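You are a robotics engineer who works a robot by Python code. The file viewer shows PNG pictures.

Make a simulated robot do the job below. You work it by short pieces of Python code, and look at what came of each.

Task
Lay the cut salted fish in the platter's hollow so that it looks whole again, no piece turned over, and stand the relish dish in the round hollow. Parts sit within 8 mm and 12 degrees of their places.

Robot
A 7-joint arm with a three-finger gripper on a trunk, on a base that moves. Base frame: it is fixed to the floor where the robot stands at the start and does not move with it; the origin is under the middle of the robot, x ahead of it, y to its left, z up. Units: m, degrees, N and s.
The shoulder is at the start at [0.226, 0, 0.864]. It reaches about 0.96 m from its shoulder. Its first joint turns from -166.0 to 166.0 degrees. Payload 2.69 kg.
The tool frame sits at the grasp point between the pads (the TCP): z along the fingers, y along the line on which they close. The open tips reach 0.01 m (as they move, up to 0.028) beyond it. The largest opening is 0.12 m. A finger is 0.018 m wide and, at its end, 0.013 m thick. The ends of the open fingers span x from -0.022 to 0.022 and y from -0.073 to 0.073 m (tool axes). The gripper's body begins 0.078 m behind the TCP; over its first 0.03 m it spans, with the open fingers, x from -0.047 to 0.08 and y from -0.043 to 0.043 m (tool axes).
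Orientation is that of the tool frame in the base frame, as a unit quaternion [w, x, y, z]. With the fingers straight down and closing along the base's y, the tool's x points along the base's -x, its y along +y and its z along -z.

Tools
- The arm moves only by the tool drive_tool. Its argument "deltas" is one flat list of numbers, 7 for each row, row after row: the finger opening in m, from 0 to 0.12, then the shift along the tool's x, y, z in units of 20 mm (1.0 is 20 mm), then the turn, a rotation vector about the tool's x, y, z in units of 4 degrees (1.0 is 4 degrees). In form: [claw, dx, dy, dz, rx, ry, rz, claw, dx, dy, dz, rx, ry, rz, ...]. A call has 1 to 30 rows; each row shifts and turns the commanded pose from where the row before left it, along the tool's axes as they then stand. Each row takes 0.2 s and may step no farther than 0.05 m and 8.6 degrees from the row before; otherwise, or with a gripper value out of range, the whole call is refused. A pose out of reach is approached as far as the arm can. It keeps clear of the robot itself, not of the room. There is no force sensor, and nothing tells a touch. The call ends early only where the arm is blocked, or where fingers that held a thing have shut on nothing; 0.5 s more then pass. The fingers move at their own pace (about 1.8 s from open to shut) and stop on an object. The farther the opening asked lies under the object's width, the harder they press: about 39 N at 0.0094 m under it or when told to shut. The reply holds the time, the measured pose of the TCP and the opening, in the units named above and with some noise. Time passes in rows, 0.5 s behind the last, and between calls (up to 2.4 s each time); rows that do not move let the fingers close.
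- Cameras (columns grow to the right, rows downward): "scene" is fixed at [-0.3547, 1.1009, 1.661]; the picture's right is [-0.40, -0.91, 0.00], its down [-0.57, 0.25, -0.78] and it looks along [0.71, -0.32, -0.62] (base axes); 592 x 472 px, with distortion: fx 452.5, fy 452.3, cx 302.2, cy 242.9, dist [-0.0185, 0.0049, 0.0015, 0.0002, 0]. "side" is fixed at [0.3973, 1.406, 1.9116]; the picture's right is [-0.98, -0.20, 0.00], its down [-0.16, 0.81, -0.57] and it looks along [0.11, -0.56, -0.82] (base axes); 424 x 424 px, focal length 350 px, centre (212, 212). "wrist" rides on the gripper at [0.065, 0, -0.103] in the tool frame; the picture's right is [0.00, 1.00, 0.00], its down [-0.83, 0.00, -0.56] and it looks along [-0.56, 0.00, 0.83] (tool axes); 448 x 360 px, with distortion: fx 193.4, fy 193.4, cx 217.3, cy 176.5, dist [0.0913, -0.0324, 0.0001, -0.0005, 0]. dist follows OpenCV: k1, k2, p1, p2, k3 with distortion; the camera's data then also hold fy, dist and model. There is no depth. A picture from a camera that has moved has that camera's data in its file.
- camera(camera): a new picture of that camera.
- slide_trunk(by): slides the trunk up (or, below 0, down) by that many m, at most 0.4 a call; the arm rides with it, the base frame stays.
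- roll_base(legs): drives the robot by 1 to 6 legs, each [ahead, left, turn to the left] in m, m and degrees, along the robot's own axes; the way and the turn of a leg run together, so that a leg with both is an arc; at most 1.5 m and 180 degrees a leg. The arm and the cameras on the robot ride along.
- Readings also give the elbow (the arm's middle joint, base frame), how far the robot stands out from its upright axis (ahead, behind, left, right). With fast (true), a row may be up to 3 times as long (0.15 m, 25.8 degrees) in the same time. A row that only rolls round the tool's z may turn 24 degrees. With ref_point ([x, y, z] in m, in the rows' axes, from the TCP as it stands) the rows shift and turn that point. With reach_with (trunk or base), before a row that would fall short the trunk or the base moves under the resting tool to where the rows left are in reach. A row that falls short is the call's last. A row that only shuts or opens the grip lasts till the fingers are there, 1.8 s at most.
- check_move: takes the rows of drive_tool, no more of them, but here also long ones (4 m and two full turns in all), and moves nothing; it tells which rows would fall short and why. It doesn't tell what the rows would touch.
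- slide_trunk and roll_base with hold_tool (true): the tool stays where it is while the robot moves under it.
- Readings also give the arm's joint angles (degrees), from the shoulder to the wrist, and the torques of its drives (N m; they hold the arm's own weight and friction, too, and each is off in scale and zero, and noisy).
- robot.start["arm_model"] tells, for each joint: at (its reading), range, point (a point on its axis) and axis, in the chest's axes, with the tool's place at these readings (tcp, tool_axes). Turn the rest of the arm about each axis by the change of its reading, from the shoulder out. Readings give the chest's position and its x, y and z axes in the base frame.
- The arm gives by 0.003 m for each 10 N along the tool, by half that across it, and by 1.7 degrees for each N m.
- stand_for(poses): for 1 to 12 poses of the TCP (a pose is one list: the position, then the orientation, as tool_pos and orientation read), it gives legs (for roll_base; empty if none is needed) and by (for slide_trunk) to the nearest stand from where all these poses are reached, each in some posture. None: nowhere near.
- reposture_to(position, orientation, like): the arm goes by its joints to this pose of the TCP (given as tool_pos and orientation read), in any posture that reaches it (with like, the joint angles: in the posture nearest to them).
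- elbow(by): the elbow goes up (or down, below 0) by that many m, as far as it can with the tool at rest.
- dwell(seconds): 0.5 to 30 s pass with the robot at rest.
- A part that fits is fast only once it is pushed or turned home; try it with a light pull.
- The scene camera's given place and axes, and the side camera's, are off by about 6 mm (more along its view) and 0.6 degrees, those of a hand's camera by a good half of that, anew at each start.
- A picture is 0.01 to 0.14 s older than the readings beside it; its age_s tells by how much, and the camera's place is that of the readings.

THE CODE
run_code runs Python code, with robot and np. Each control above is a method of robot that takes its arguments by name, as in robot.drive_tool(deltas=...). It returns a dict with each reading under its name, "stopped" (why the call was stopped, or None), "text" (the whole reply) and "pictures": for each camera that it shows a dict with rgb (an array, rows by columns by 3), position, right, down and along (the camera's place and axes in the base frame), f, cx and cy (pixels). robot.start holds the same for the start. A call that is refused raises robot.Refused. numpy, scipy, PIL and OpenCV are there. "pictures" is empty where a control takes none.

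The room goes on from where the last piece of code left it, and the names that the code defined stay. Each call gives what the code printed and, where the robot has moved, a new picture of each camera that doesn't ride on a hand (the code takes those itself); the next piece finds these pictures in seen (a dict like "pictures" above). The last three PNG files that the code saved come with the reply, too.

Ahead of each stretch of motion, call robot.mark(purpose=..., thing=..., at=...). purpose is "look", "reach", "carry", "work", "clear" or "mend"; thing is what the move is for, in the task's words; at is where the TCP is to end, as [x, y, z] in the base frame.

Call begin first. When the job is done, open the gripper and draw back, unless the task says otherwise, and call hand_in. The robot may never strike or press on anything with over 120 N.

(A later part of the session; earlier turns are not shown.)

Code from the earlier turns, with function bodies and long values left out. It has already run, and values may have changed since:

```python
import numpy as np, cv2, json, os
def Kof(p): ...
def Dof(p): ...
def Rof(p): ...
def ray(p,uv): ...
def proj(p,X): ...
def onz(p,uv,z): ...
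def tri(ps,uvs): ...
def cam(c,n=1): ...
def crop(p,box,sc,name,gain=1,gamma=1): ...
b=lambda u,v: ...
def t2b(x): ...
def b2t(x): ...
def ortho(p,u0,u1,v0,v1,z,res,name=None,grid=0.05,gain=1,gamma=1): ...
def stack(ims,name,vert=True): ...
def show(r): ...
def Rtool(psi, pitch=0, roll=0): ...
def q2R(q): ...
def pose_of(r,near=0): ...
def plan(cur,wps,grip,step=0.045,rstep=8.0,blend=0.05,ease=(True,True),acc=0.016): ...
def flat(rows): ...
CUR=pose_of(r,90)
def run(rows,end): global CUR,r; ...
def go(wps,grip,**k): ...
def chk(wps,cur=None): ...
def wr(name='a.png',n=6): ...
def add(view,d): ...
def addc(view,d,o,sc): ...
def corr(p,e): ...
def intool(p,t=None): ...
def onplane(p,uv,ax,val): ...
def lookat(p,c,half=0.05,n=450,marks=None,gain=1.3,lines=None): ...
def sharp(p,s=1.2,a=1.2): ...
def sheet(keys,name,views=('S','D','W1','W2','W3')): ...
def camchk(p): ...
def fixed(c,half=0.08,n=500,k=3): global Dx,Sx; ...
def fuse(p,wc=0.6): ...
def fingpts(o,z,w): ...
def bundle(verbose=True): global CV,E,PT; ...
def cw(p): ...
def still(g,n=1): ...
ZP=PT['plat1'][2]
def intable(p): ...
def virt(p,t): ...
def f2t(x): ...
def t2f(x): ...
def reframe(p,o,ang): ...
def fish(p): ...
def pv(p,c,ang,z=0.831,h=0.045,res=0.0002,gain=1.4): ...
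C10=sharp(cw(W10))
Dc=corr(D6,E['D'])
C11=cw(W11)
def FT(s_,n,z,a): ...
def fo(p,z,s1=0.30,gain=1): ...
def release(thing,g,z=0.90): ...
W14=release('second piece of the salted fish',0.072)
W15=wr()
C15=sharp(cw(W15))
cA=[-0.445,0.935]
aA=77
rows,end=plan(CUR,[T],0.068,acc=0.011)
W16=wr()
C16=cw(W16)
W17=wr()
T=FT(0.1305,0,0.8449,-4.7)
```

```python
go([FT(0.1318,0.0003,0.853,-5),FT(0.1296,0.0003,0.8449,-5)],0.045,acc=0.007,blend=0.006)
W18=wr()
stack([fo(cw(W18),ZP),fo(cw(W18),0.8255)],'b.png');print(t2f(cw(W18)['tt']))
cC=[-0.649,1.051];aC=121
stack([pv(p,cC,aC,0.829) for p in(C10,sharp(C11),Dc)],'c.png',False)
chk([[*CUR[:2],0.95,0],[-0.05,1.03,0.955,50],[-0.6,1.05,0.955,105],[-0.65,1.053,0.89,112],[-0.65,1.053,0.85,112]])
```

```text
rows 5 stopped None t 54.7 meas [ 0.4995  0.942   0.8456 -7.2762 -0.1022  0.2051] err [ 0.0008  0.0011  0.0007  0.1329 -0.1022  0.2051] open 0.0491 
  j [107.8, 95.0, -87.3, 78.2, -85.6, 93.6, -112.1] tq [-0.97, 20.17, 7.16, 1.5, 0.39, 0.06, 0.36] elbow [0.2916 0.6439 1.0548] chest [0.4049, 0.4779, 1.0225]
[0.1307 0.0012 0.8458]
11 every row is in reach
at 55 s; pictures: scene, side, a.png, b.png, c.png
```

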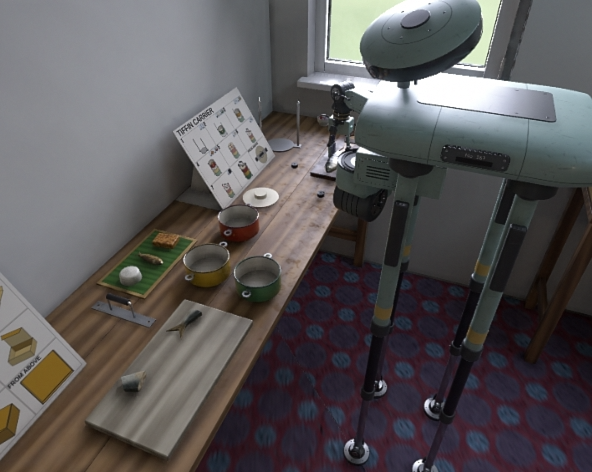

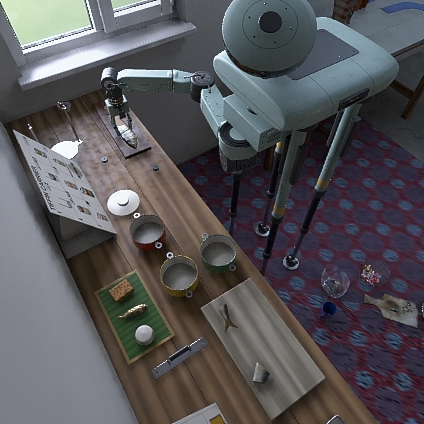

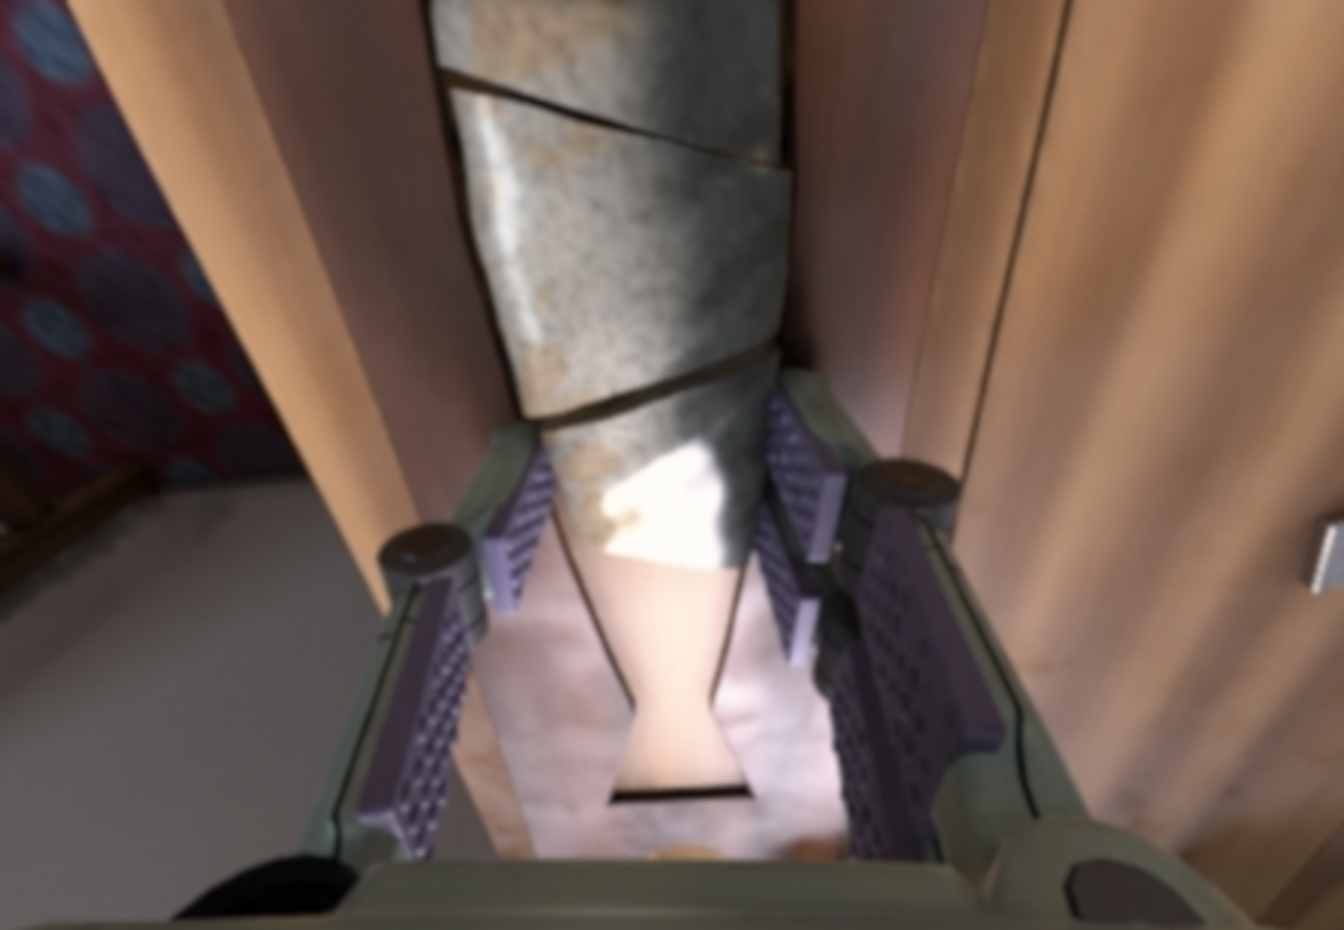

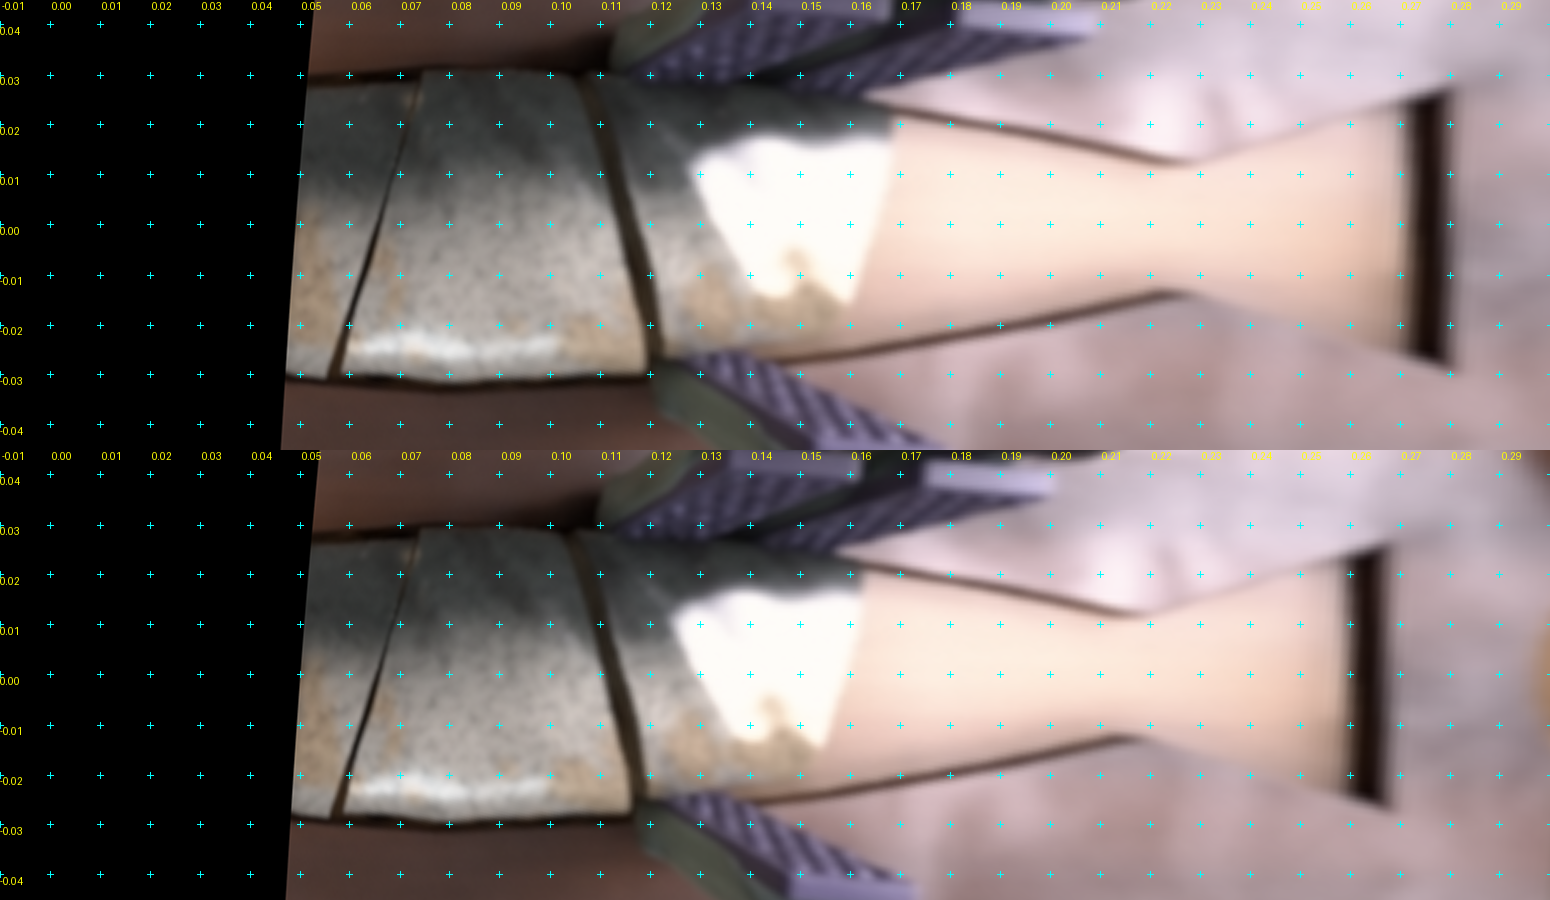

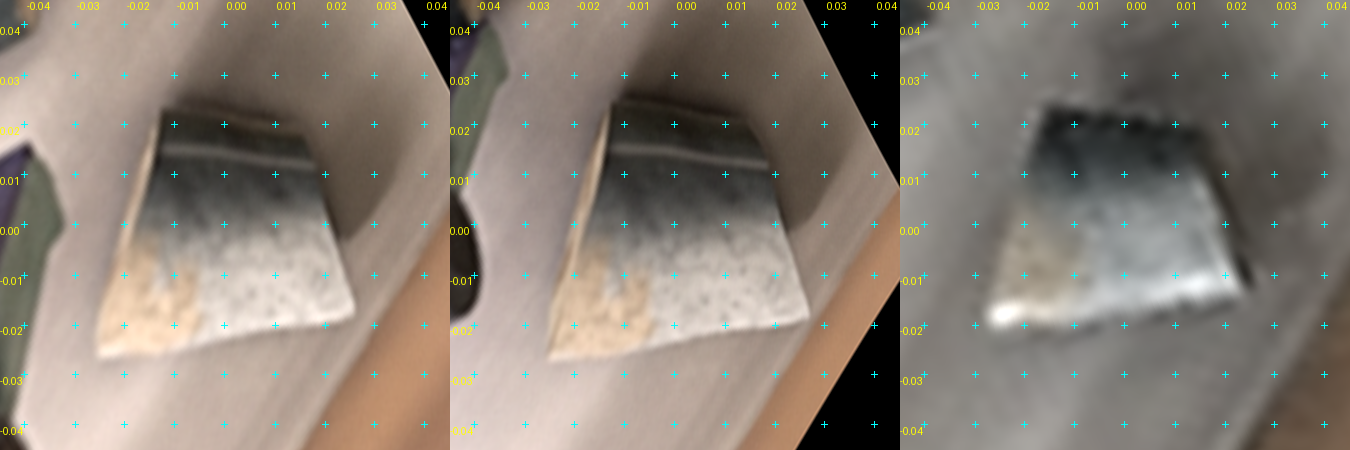

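```python
go([FT(0.1281,-0.0005,0.8453,-5)],0.045)
W19=release('third piece of the salted fish',0.066)
robot.mark(purpose='reach',thing='fourth piece of the salted fish',at=t2b([-0.6514,1.055,0.850]).tolist())
go([[0.43,0.955,0.955,1],[-0.05,1.03,0.955,52],[-0.58,1.052,0.955,105],[-0.6514,1.055,0.89,112]],0.066,blend=[0.06,0.2,0.07],step=0.048)
W20=wr()
C20=sharp(cw(W20))
stack([pv(C20,cC,aC,0.829),pv(Dc,cC,aC,0.829)],'b.png',False);print(C20['tt'])
```

```text
rows 1 stopped None t 55.2 meas [ 0.4982  0.9403  0.8455 -7.2764  0.0515  0.1537] err [0.001  0.0002 0.0002 0.1326 0.0515 0.1537] open 0.0491 
  j [108.0, 95.0, -87.3, 78.7, -85.6, 93.6, -111.8] tq [-0.91, 19.45, 7.7, 1.46, 0.37, 0.11, 0.32] elbow [0.2938 0.6429 1.0579] chest [0.4049, 0.4778, 1.0225]
rows 4 stopped None t 56.9 meas [ 0.4976  0.9421  0.9    -7.2764  0.0515  0.1537] err [0.0005 0.002  0.     0.1326 0.0515 0.1537] open 0.066 
  j [107.3, 99.1, -84.2, 76.6, -82.4, 97.6, -112.5] tq [-1.91, 21.28, 8.6, 0.37, 0.14, -0.22, 0.28] elbow [0.291  0.6517 1.0815] chest [0.4051, 0.4778, 1.0224]
rows 28 stopped None t 63.6 meas [ -0.6527   1.0552   0.8908 112.1899  -0.       0.    ] err [-0.0013  0.0002  0.0008  0.1899 -0.      0.    ] open 0.066 
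  j [-36.8, 101.5, -94.6, 47.8, -78.5, 94.4, -117.8] tq [-1.12, 25.13, 5.83, -0.44, 0.12, -0.18, 0.21] elbow [-0.2967  0.9846  1.09  ] chest [0.4049, 0.4779, 1.0226]
[-0.6521  1.0552  0.89  ]
at 64 s; pictures: scene, side, c.png, a.png, b.png
```

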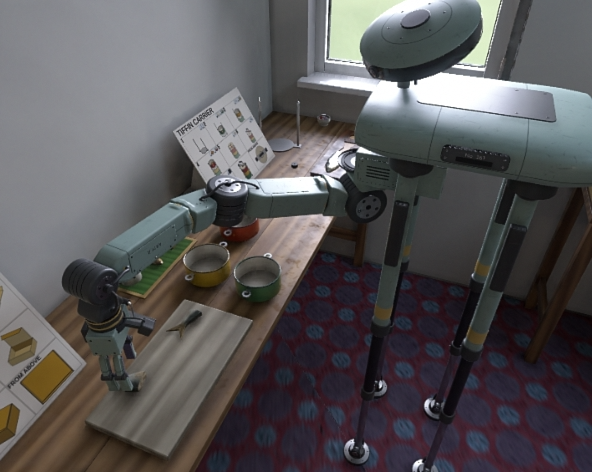

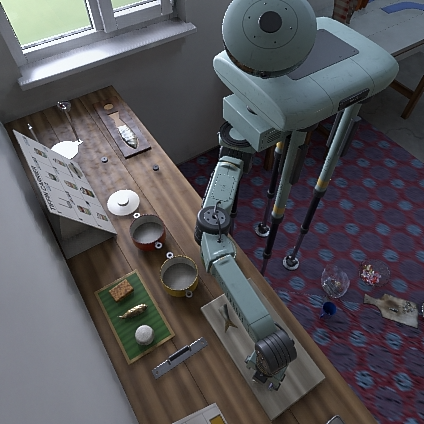

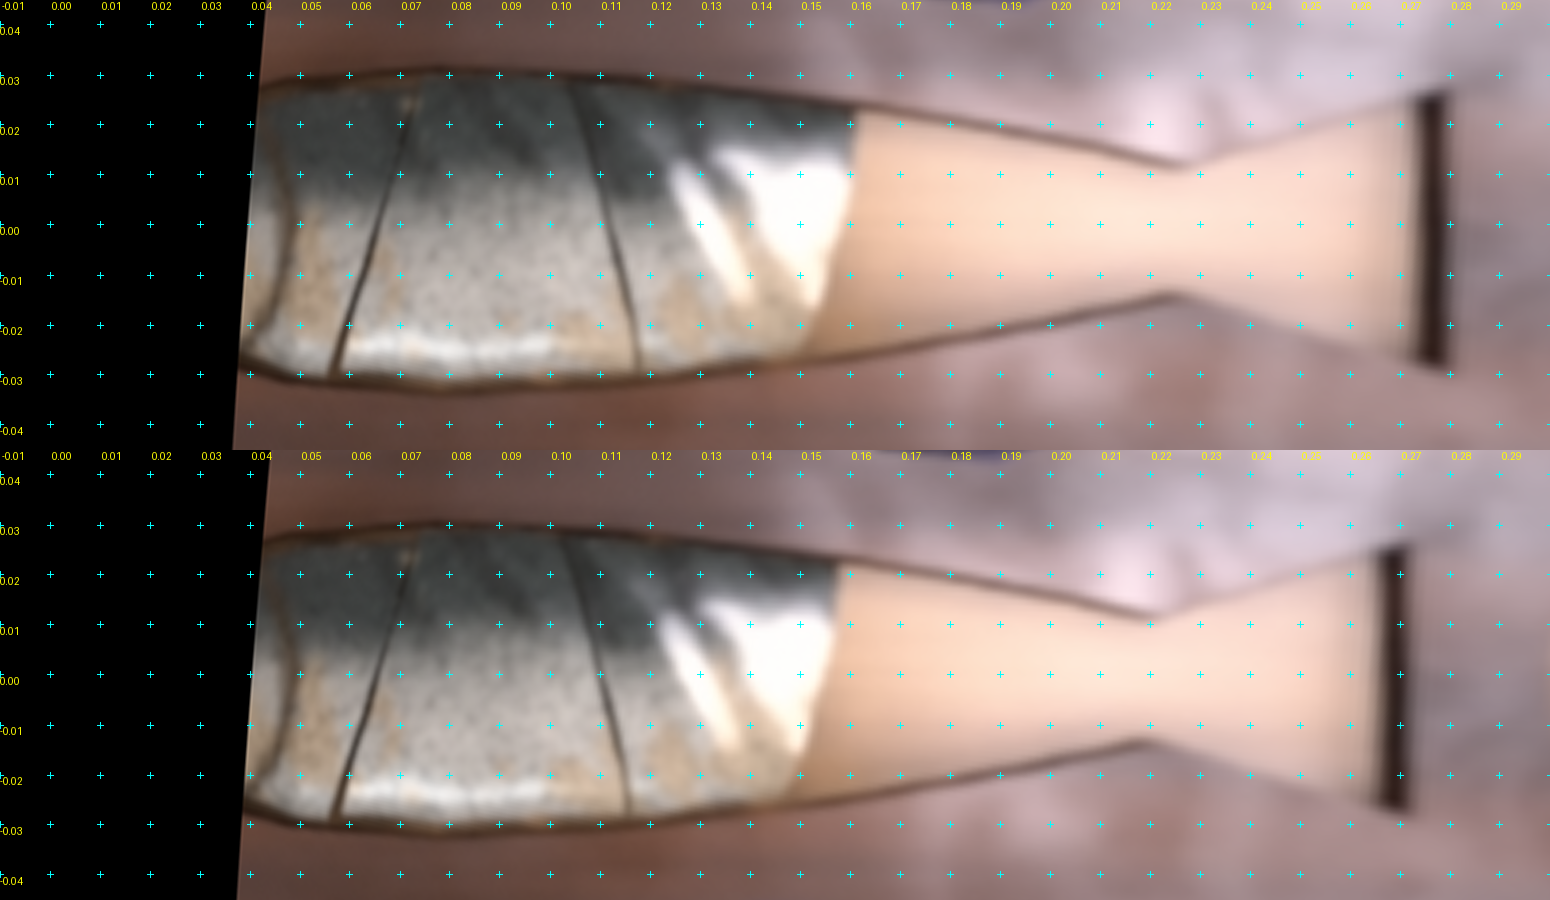

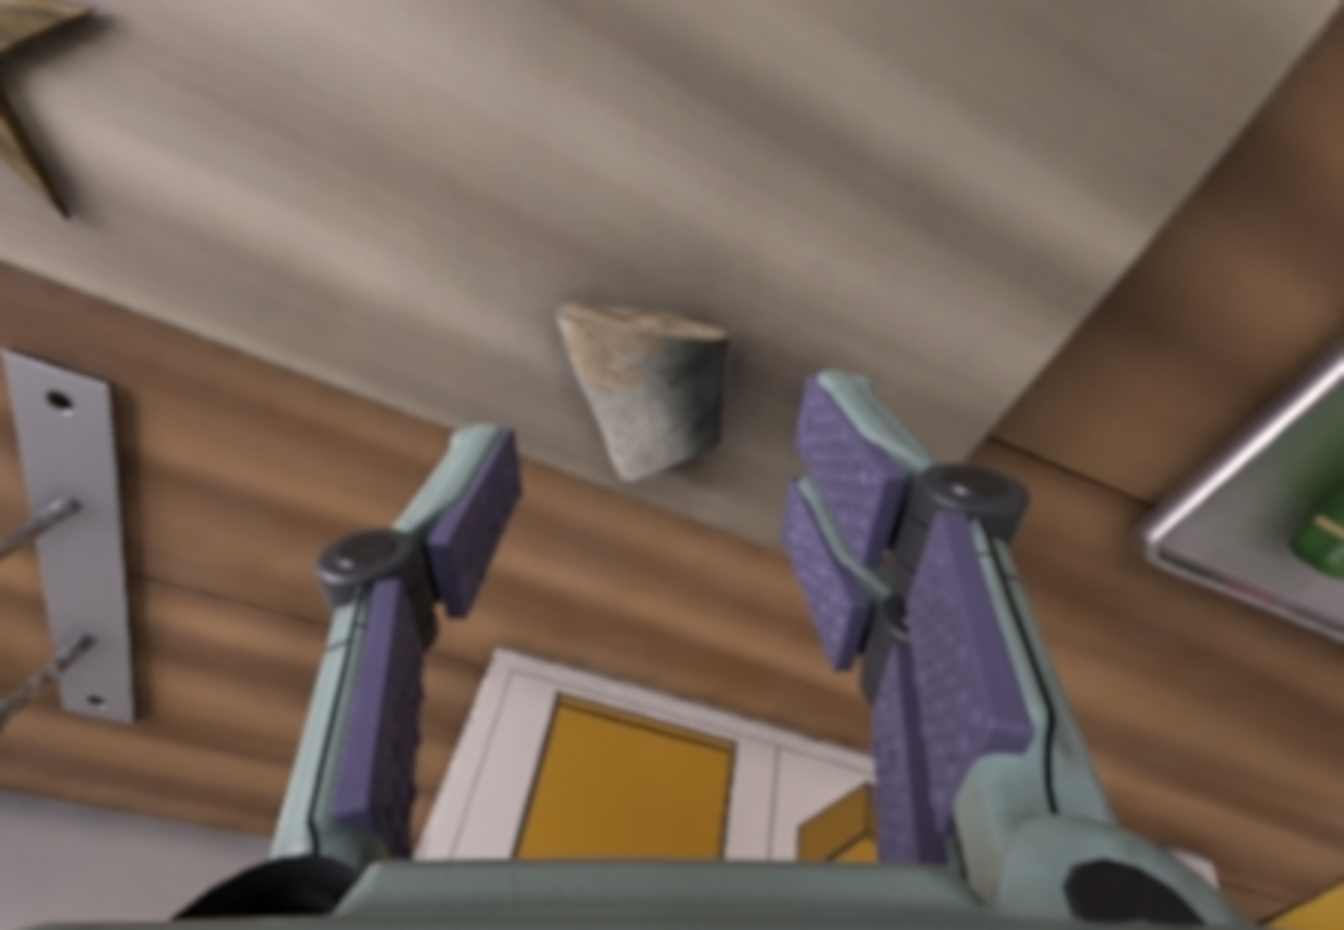

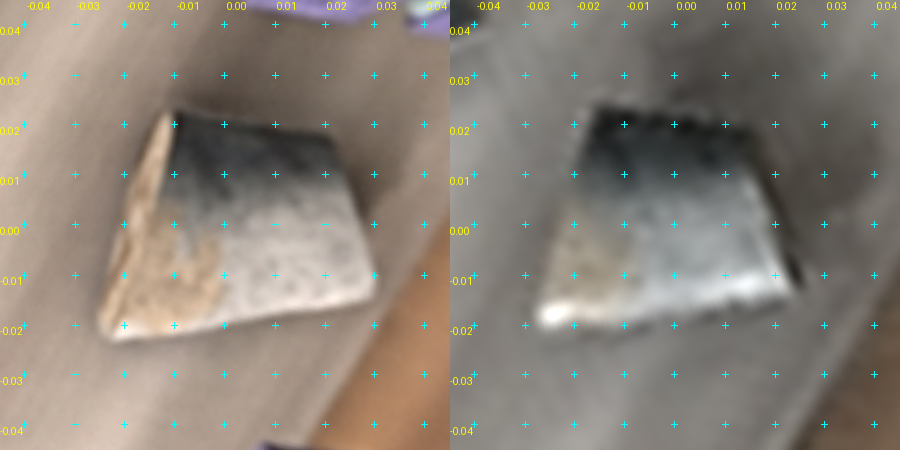

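```python
T=[-0.6508,1.0565,0.8505,111.5]
robot.mark(purpose='reach',thing='fourth piece of the salted fish',at=t2b(T[:3]).tolist())
rows,end=plan(CUR,[T],0.060,acc=0.011)
run(np.r_[rows,still(0.0345)],end)
W21=wr()
C21=cw(W21);print(C21['tt'])
stack([pv(sharp(C21),cC,aC,0.829)]+fixed([-0.65,1.055,0.84],n=450),'b.png',False)
stack([fo(cw(W19),0.8235),fo(virt(W21,FT(0.177,-0.001,0.8445,-9.5)),0.8235)],'c.png')
```

```text
rows 5 stopped None t 65.6 meas [ -0.6518   1.0566   0.8494 111.7142   0.0337  -0.1584] err [-0.001   0.0001 -0.0011  0.2142  0.0337 -0.1584] open 0.0387 
  j [-35.9, 98.5, -95.8, 49.9, -79.8, 91.2, -116.4] tq [-1.43, 25.03, 6.0, -0.3, 0.06, -0.21, 0.21] elbow [-0.2971  0.9942  1.072 ] chest [0.4049, 0.4778, 1.0226]
[-0.6517  1.0563  0.8496]
at 66 s; pictures: scene, side, a.png, b.png, c.png
```

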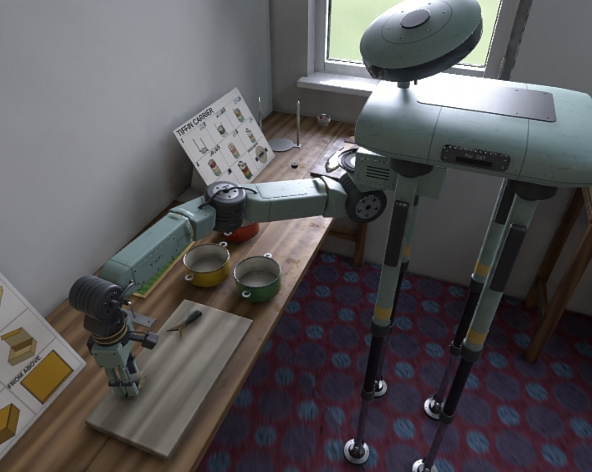

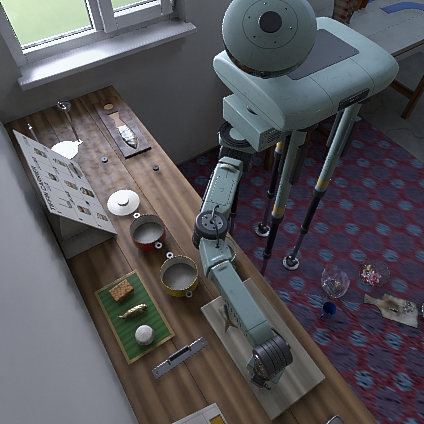

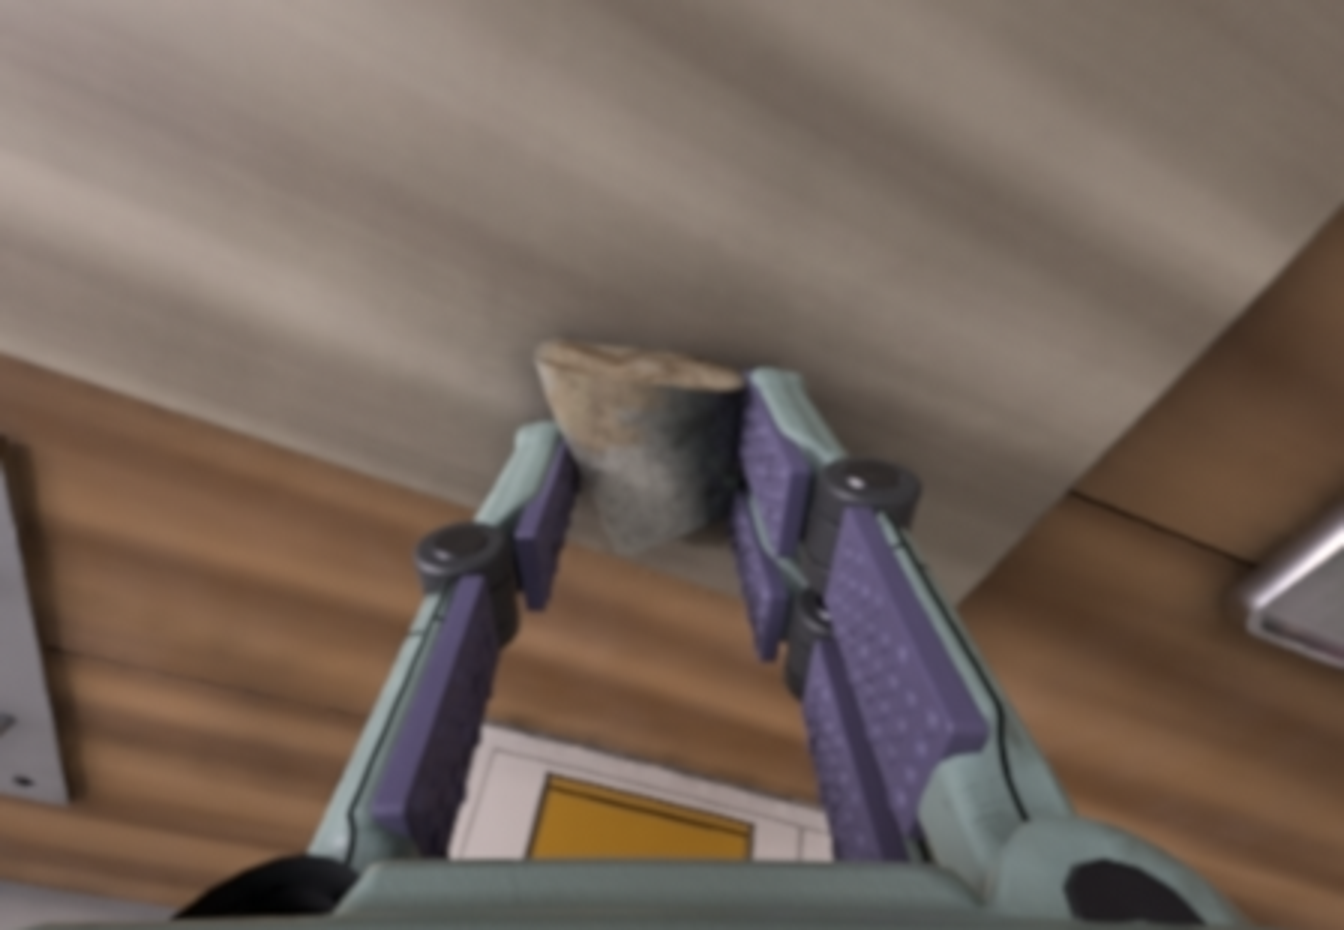

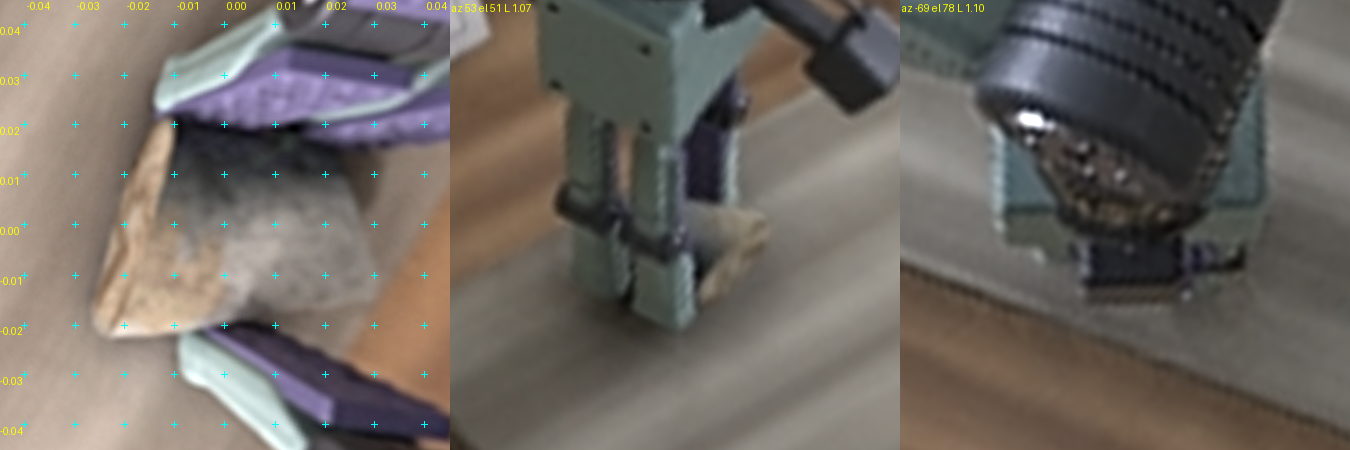

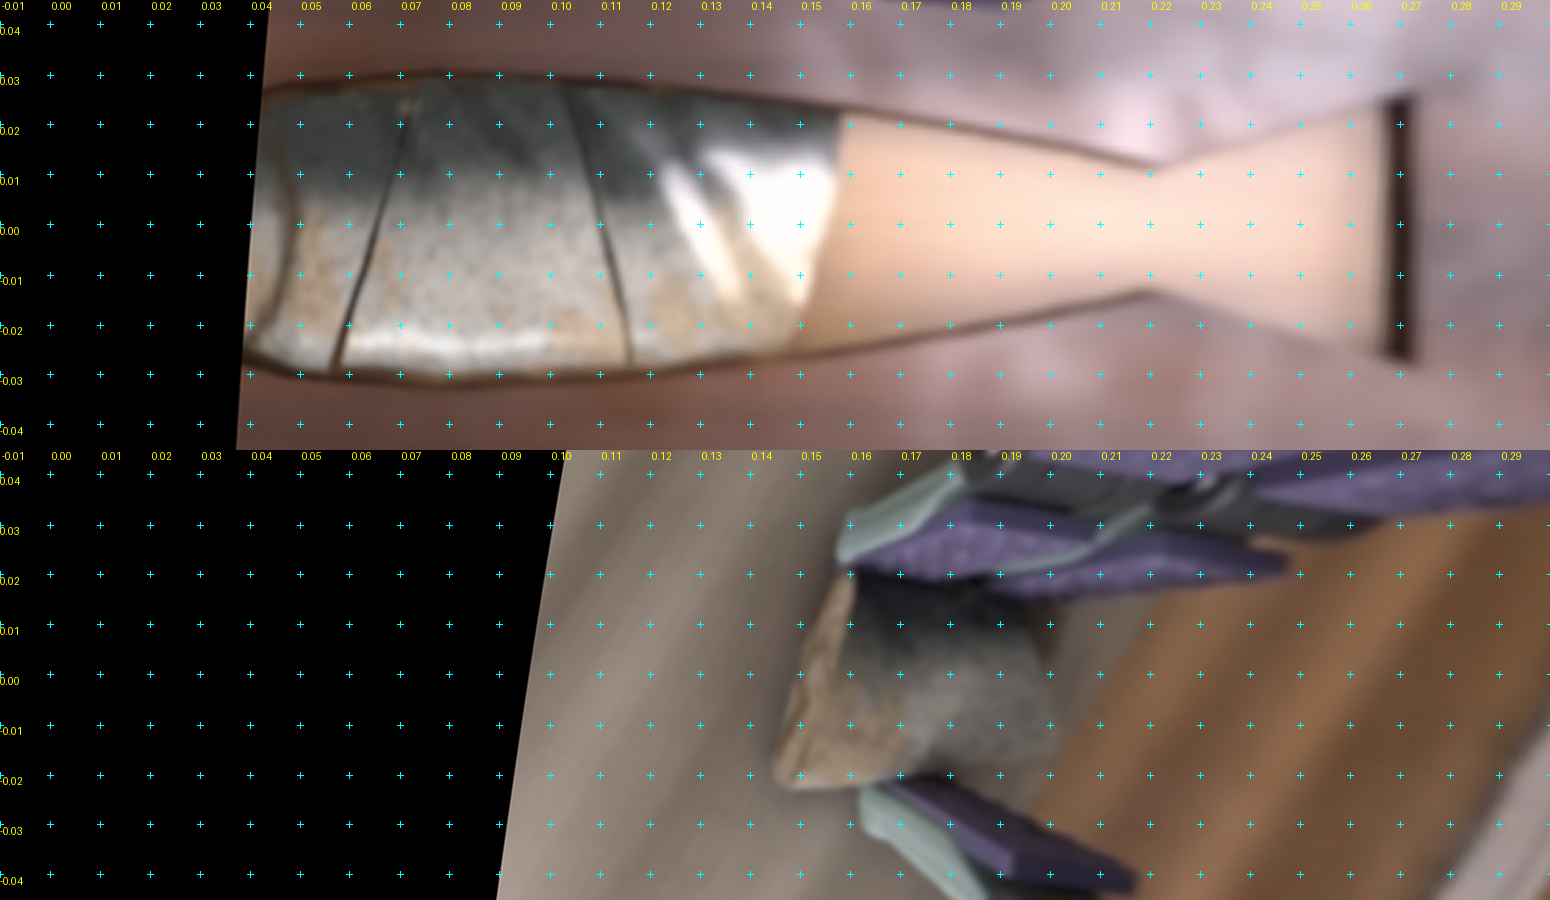

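```python
robot.mark(purpose='carry',thing='fourth piece of the salted fish',at=t2b(f2t([0.178,-0.001,0.844])).tolist())
rows,end=plan(CUR,[[-0.645,1.056,0.96,110],[-0.05,1.03,0.96,50],FT(0.135,0.003,0.94,-6),FT(0.182,-0.001,0.877,-9.5)],0.0345,blend=[0.07,0.2,0.07],step=0.048)
print(len(rows))
r0=robot.drive_tool(deltas=flat(rows[:2]));print(r0['opening'],r0['stopped'],b2t(r0['tool_pos']))
if r0['opening']>0.037 and not r0['stopped']:
    run(rows[2:],end)
    W22=wr()
    T=FT(0.178,-0.001,0.8440,-9.5)
    stack([fo(cw(W22),ZP),fo(cw(W22),0.8235),fo(virt(W22,T),0.8235)],'b.png')
else:
    r=r0;CUR=pose_of(r,110);W22=wr()
```

```text
31
0.0387 None [-0.6502  1.0555  0.8845]
rows 29 stopped None t 72.7 meas [  0.5497   0.9379   0.8766 -11.786    0.1555  -0.0454] err [-0.0013  0.0006 -0.0004  0.123   0.1555 -0.0454] open 0.0387 
  j [101.8, 98.5, -88.8, 62.1, -83.1, 95.1, -117.8] tq [-1.03, 23.6, 7.74, 0.82, 0.06, -0.3, 0.34] elbow [0.2942 0.6842 1.0715] chest [0.405, 0.4779, 1.0228]
at 73 s; pictures: scene, side, a.png, b.png
```

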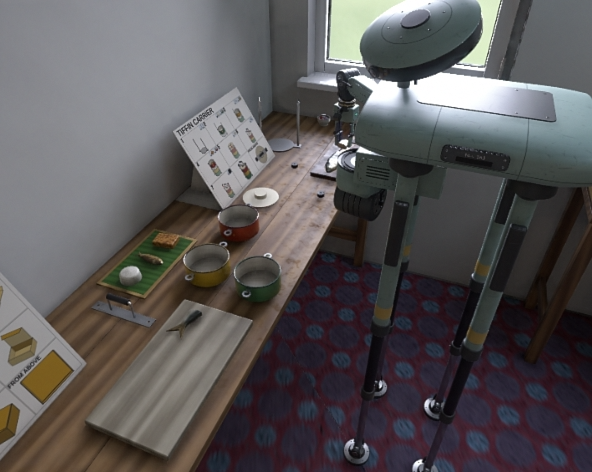

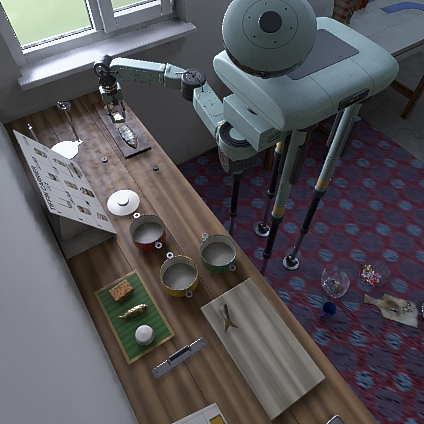

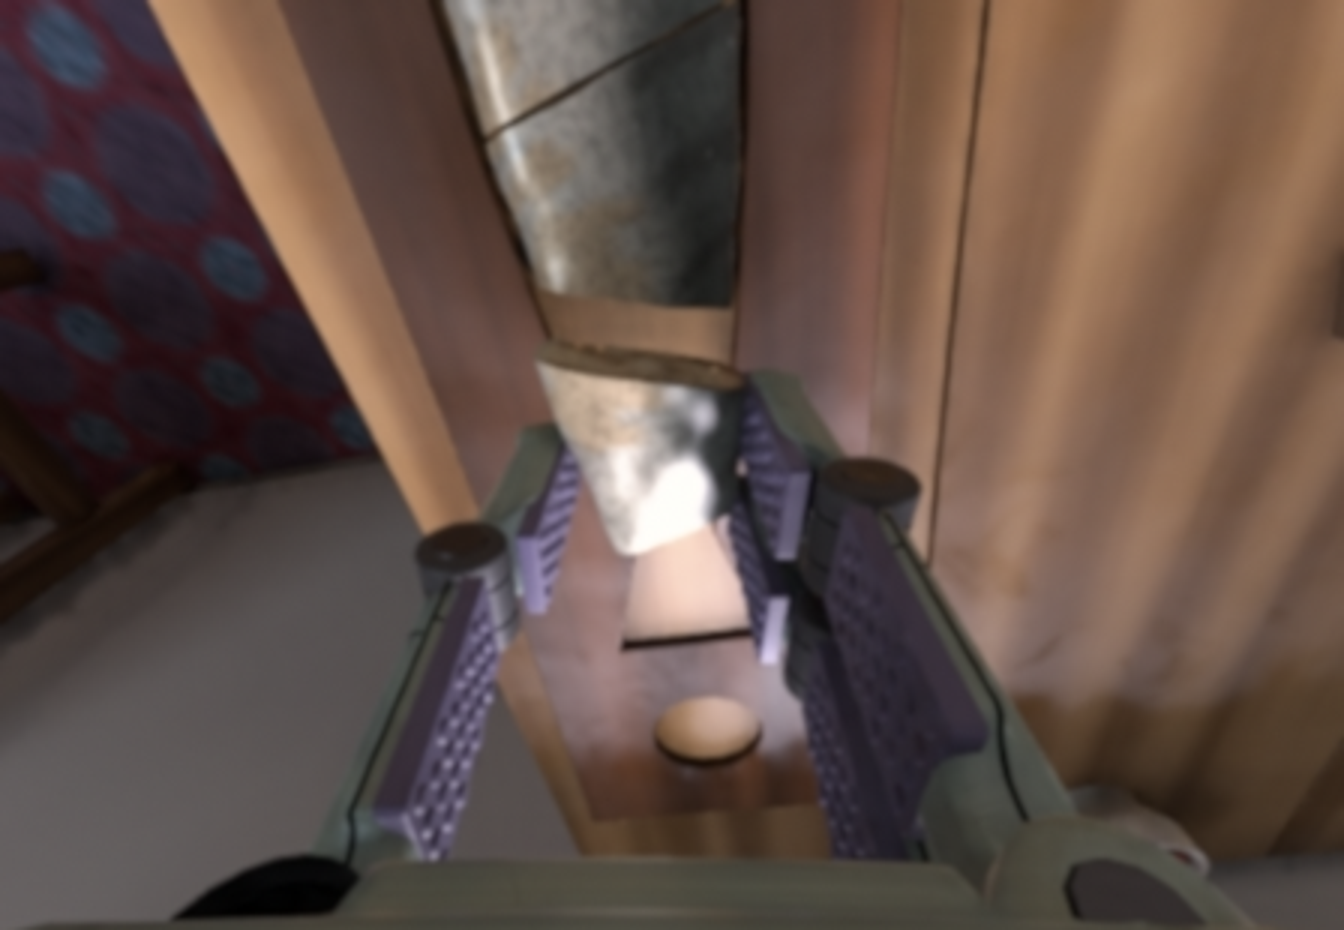

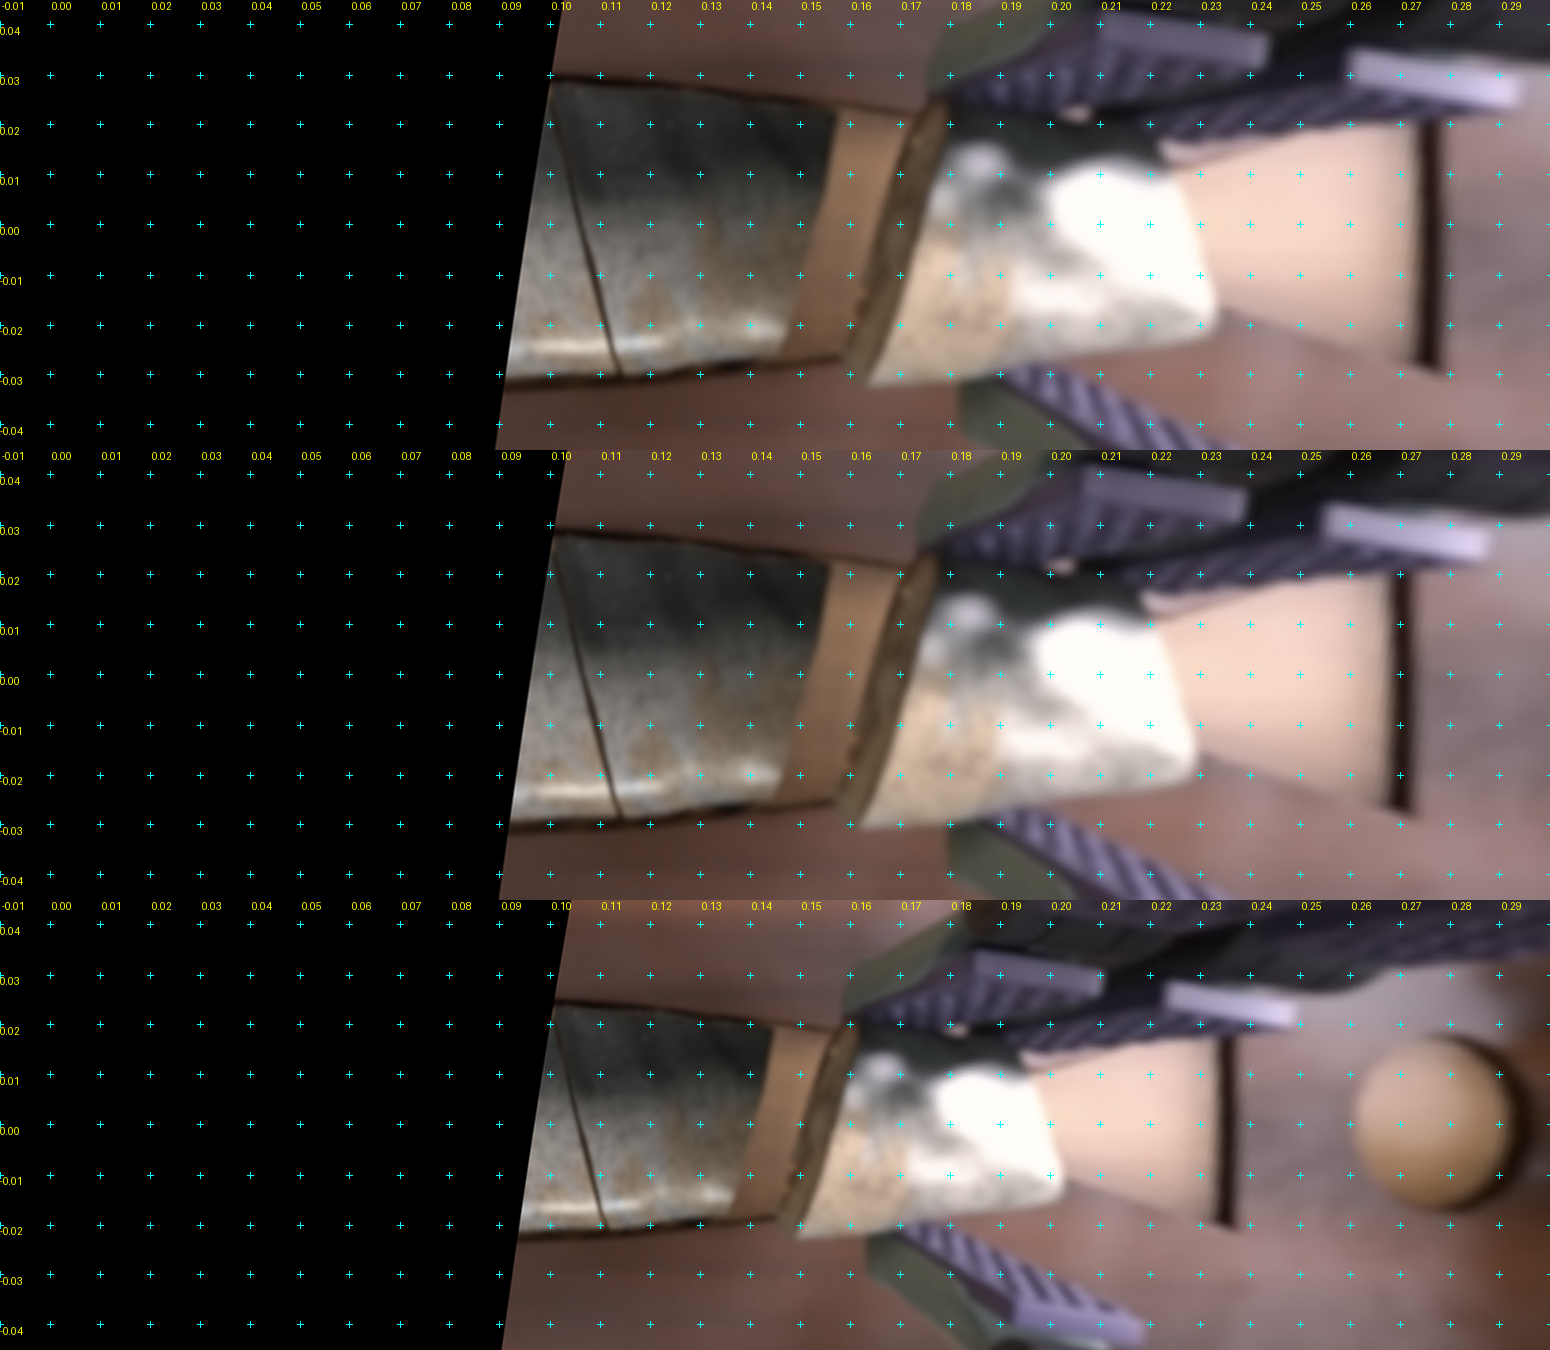

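```python
go([FT(0.179,-0.001,0.852,-8.5),FT(0.1767,-0.001,0.8443,-8.5)],0.0345,acc=0.007,blend=0.006)
W23=wr()
stack([fo(cw(W23),ZP),fo(cw(W23),0.8235)],'b.png');print(t2f(cw(W23)['tt']))
cT=[-0.461,1.038];aT=168
stack([stack([pv(p,cT,aT,0.8265,h=0.05) for p in(sharp(CV['W3']),sharp(CV['W4']),Dc)],None,False),stack([lookat(sharp(p),[-0.445,1.035,0.8265],0.04,500) for p in(cw(W15),cw(W16),CV['W2'])],None,False)],'c.png')
chk([[*CUR[:2],0.95,-10],[-0.05,1.03,0.955,-15],[-0.43,1.032,0.95,-22],[-0.43,1.032,0.85,-22],[-0.43,1.032,0.95,-25],[-0.05,1.03,0.955,-100],[0.57,0.937,0.92,-190],[0.575,0.937,0.845,-193]])
chk([[*CUR[:2],0.95,-10],[-0.05,1.03,0.955,75],[-0.43,1.032,0.95,158],[-0.43,1.032,0.85,158],[-0.43,1.032,0.95,155],[-0.05,1.03,0.955,80],[0.57,0.937,0.92,-10],[0.575,0.937,0.845,-13]])
```

```text
rows 5 stopped None t 73.8 meas [  0.5455   0.94     0.8454 -11.0179  -0.       0.    ] err [-0.0002  0.0025  0.0011 -0.1089 -0.      0.    ] open 0.0387 
  j [102.8, 96.2, -90.0, 64.8, -84.4, 92.6, -117.1] tq [-1.36, 19.94, 6.23, 1.79, 0.36, 0.3, 0.27] elbow [0.2942 0.6767 1.0624] chest [0.4048, 0.4778, 1.023]
[0.1769 0.0009 0.8452]
18 every row is in reach
18 every row is in reach
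at 74 s; pictures: scene, side, a.png, b.png, c.png
```

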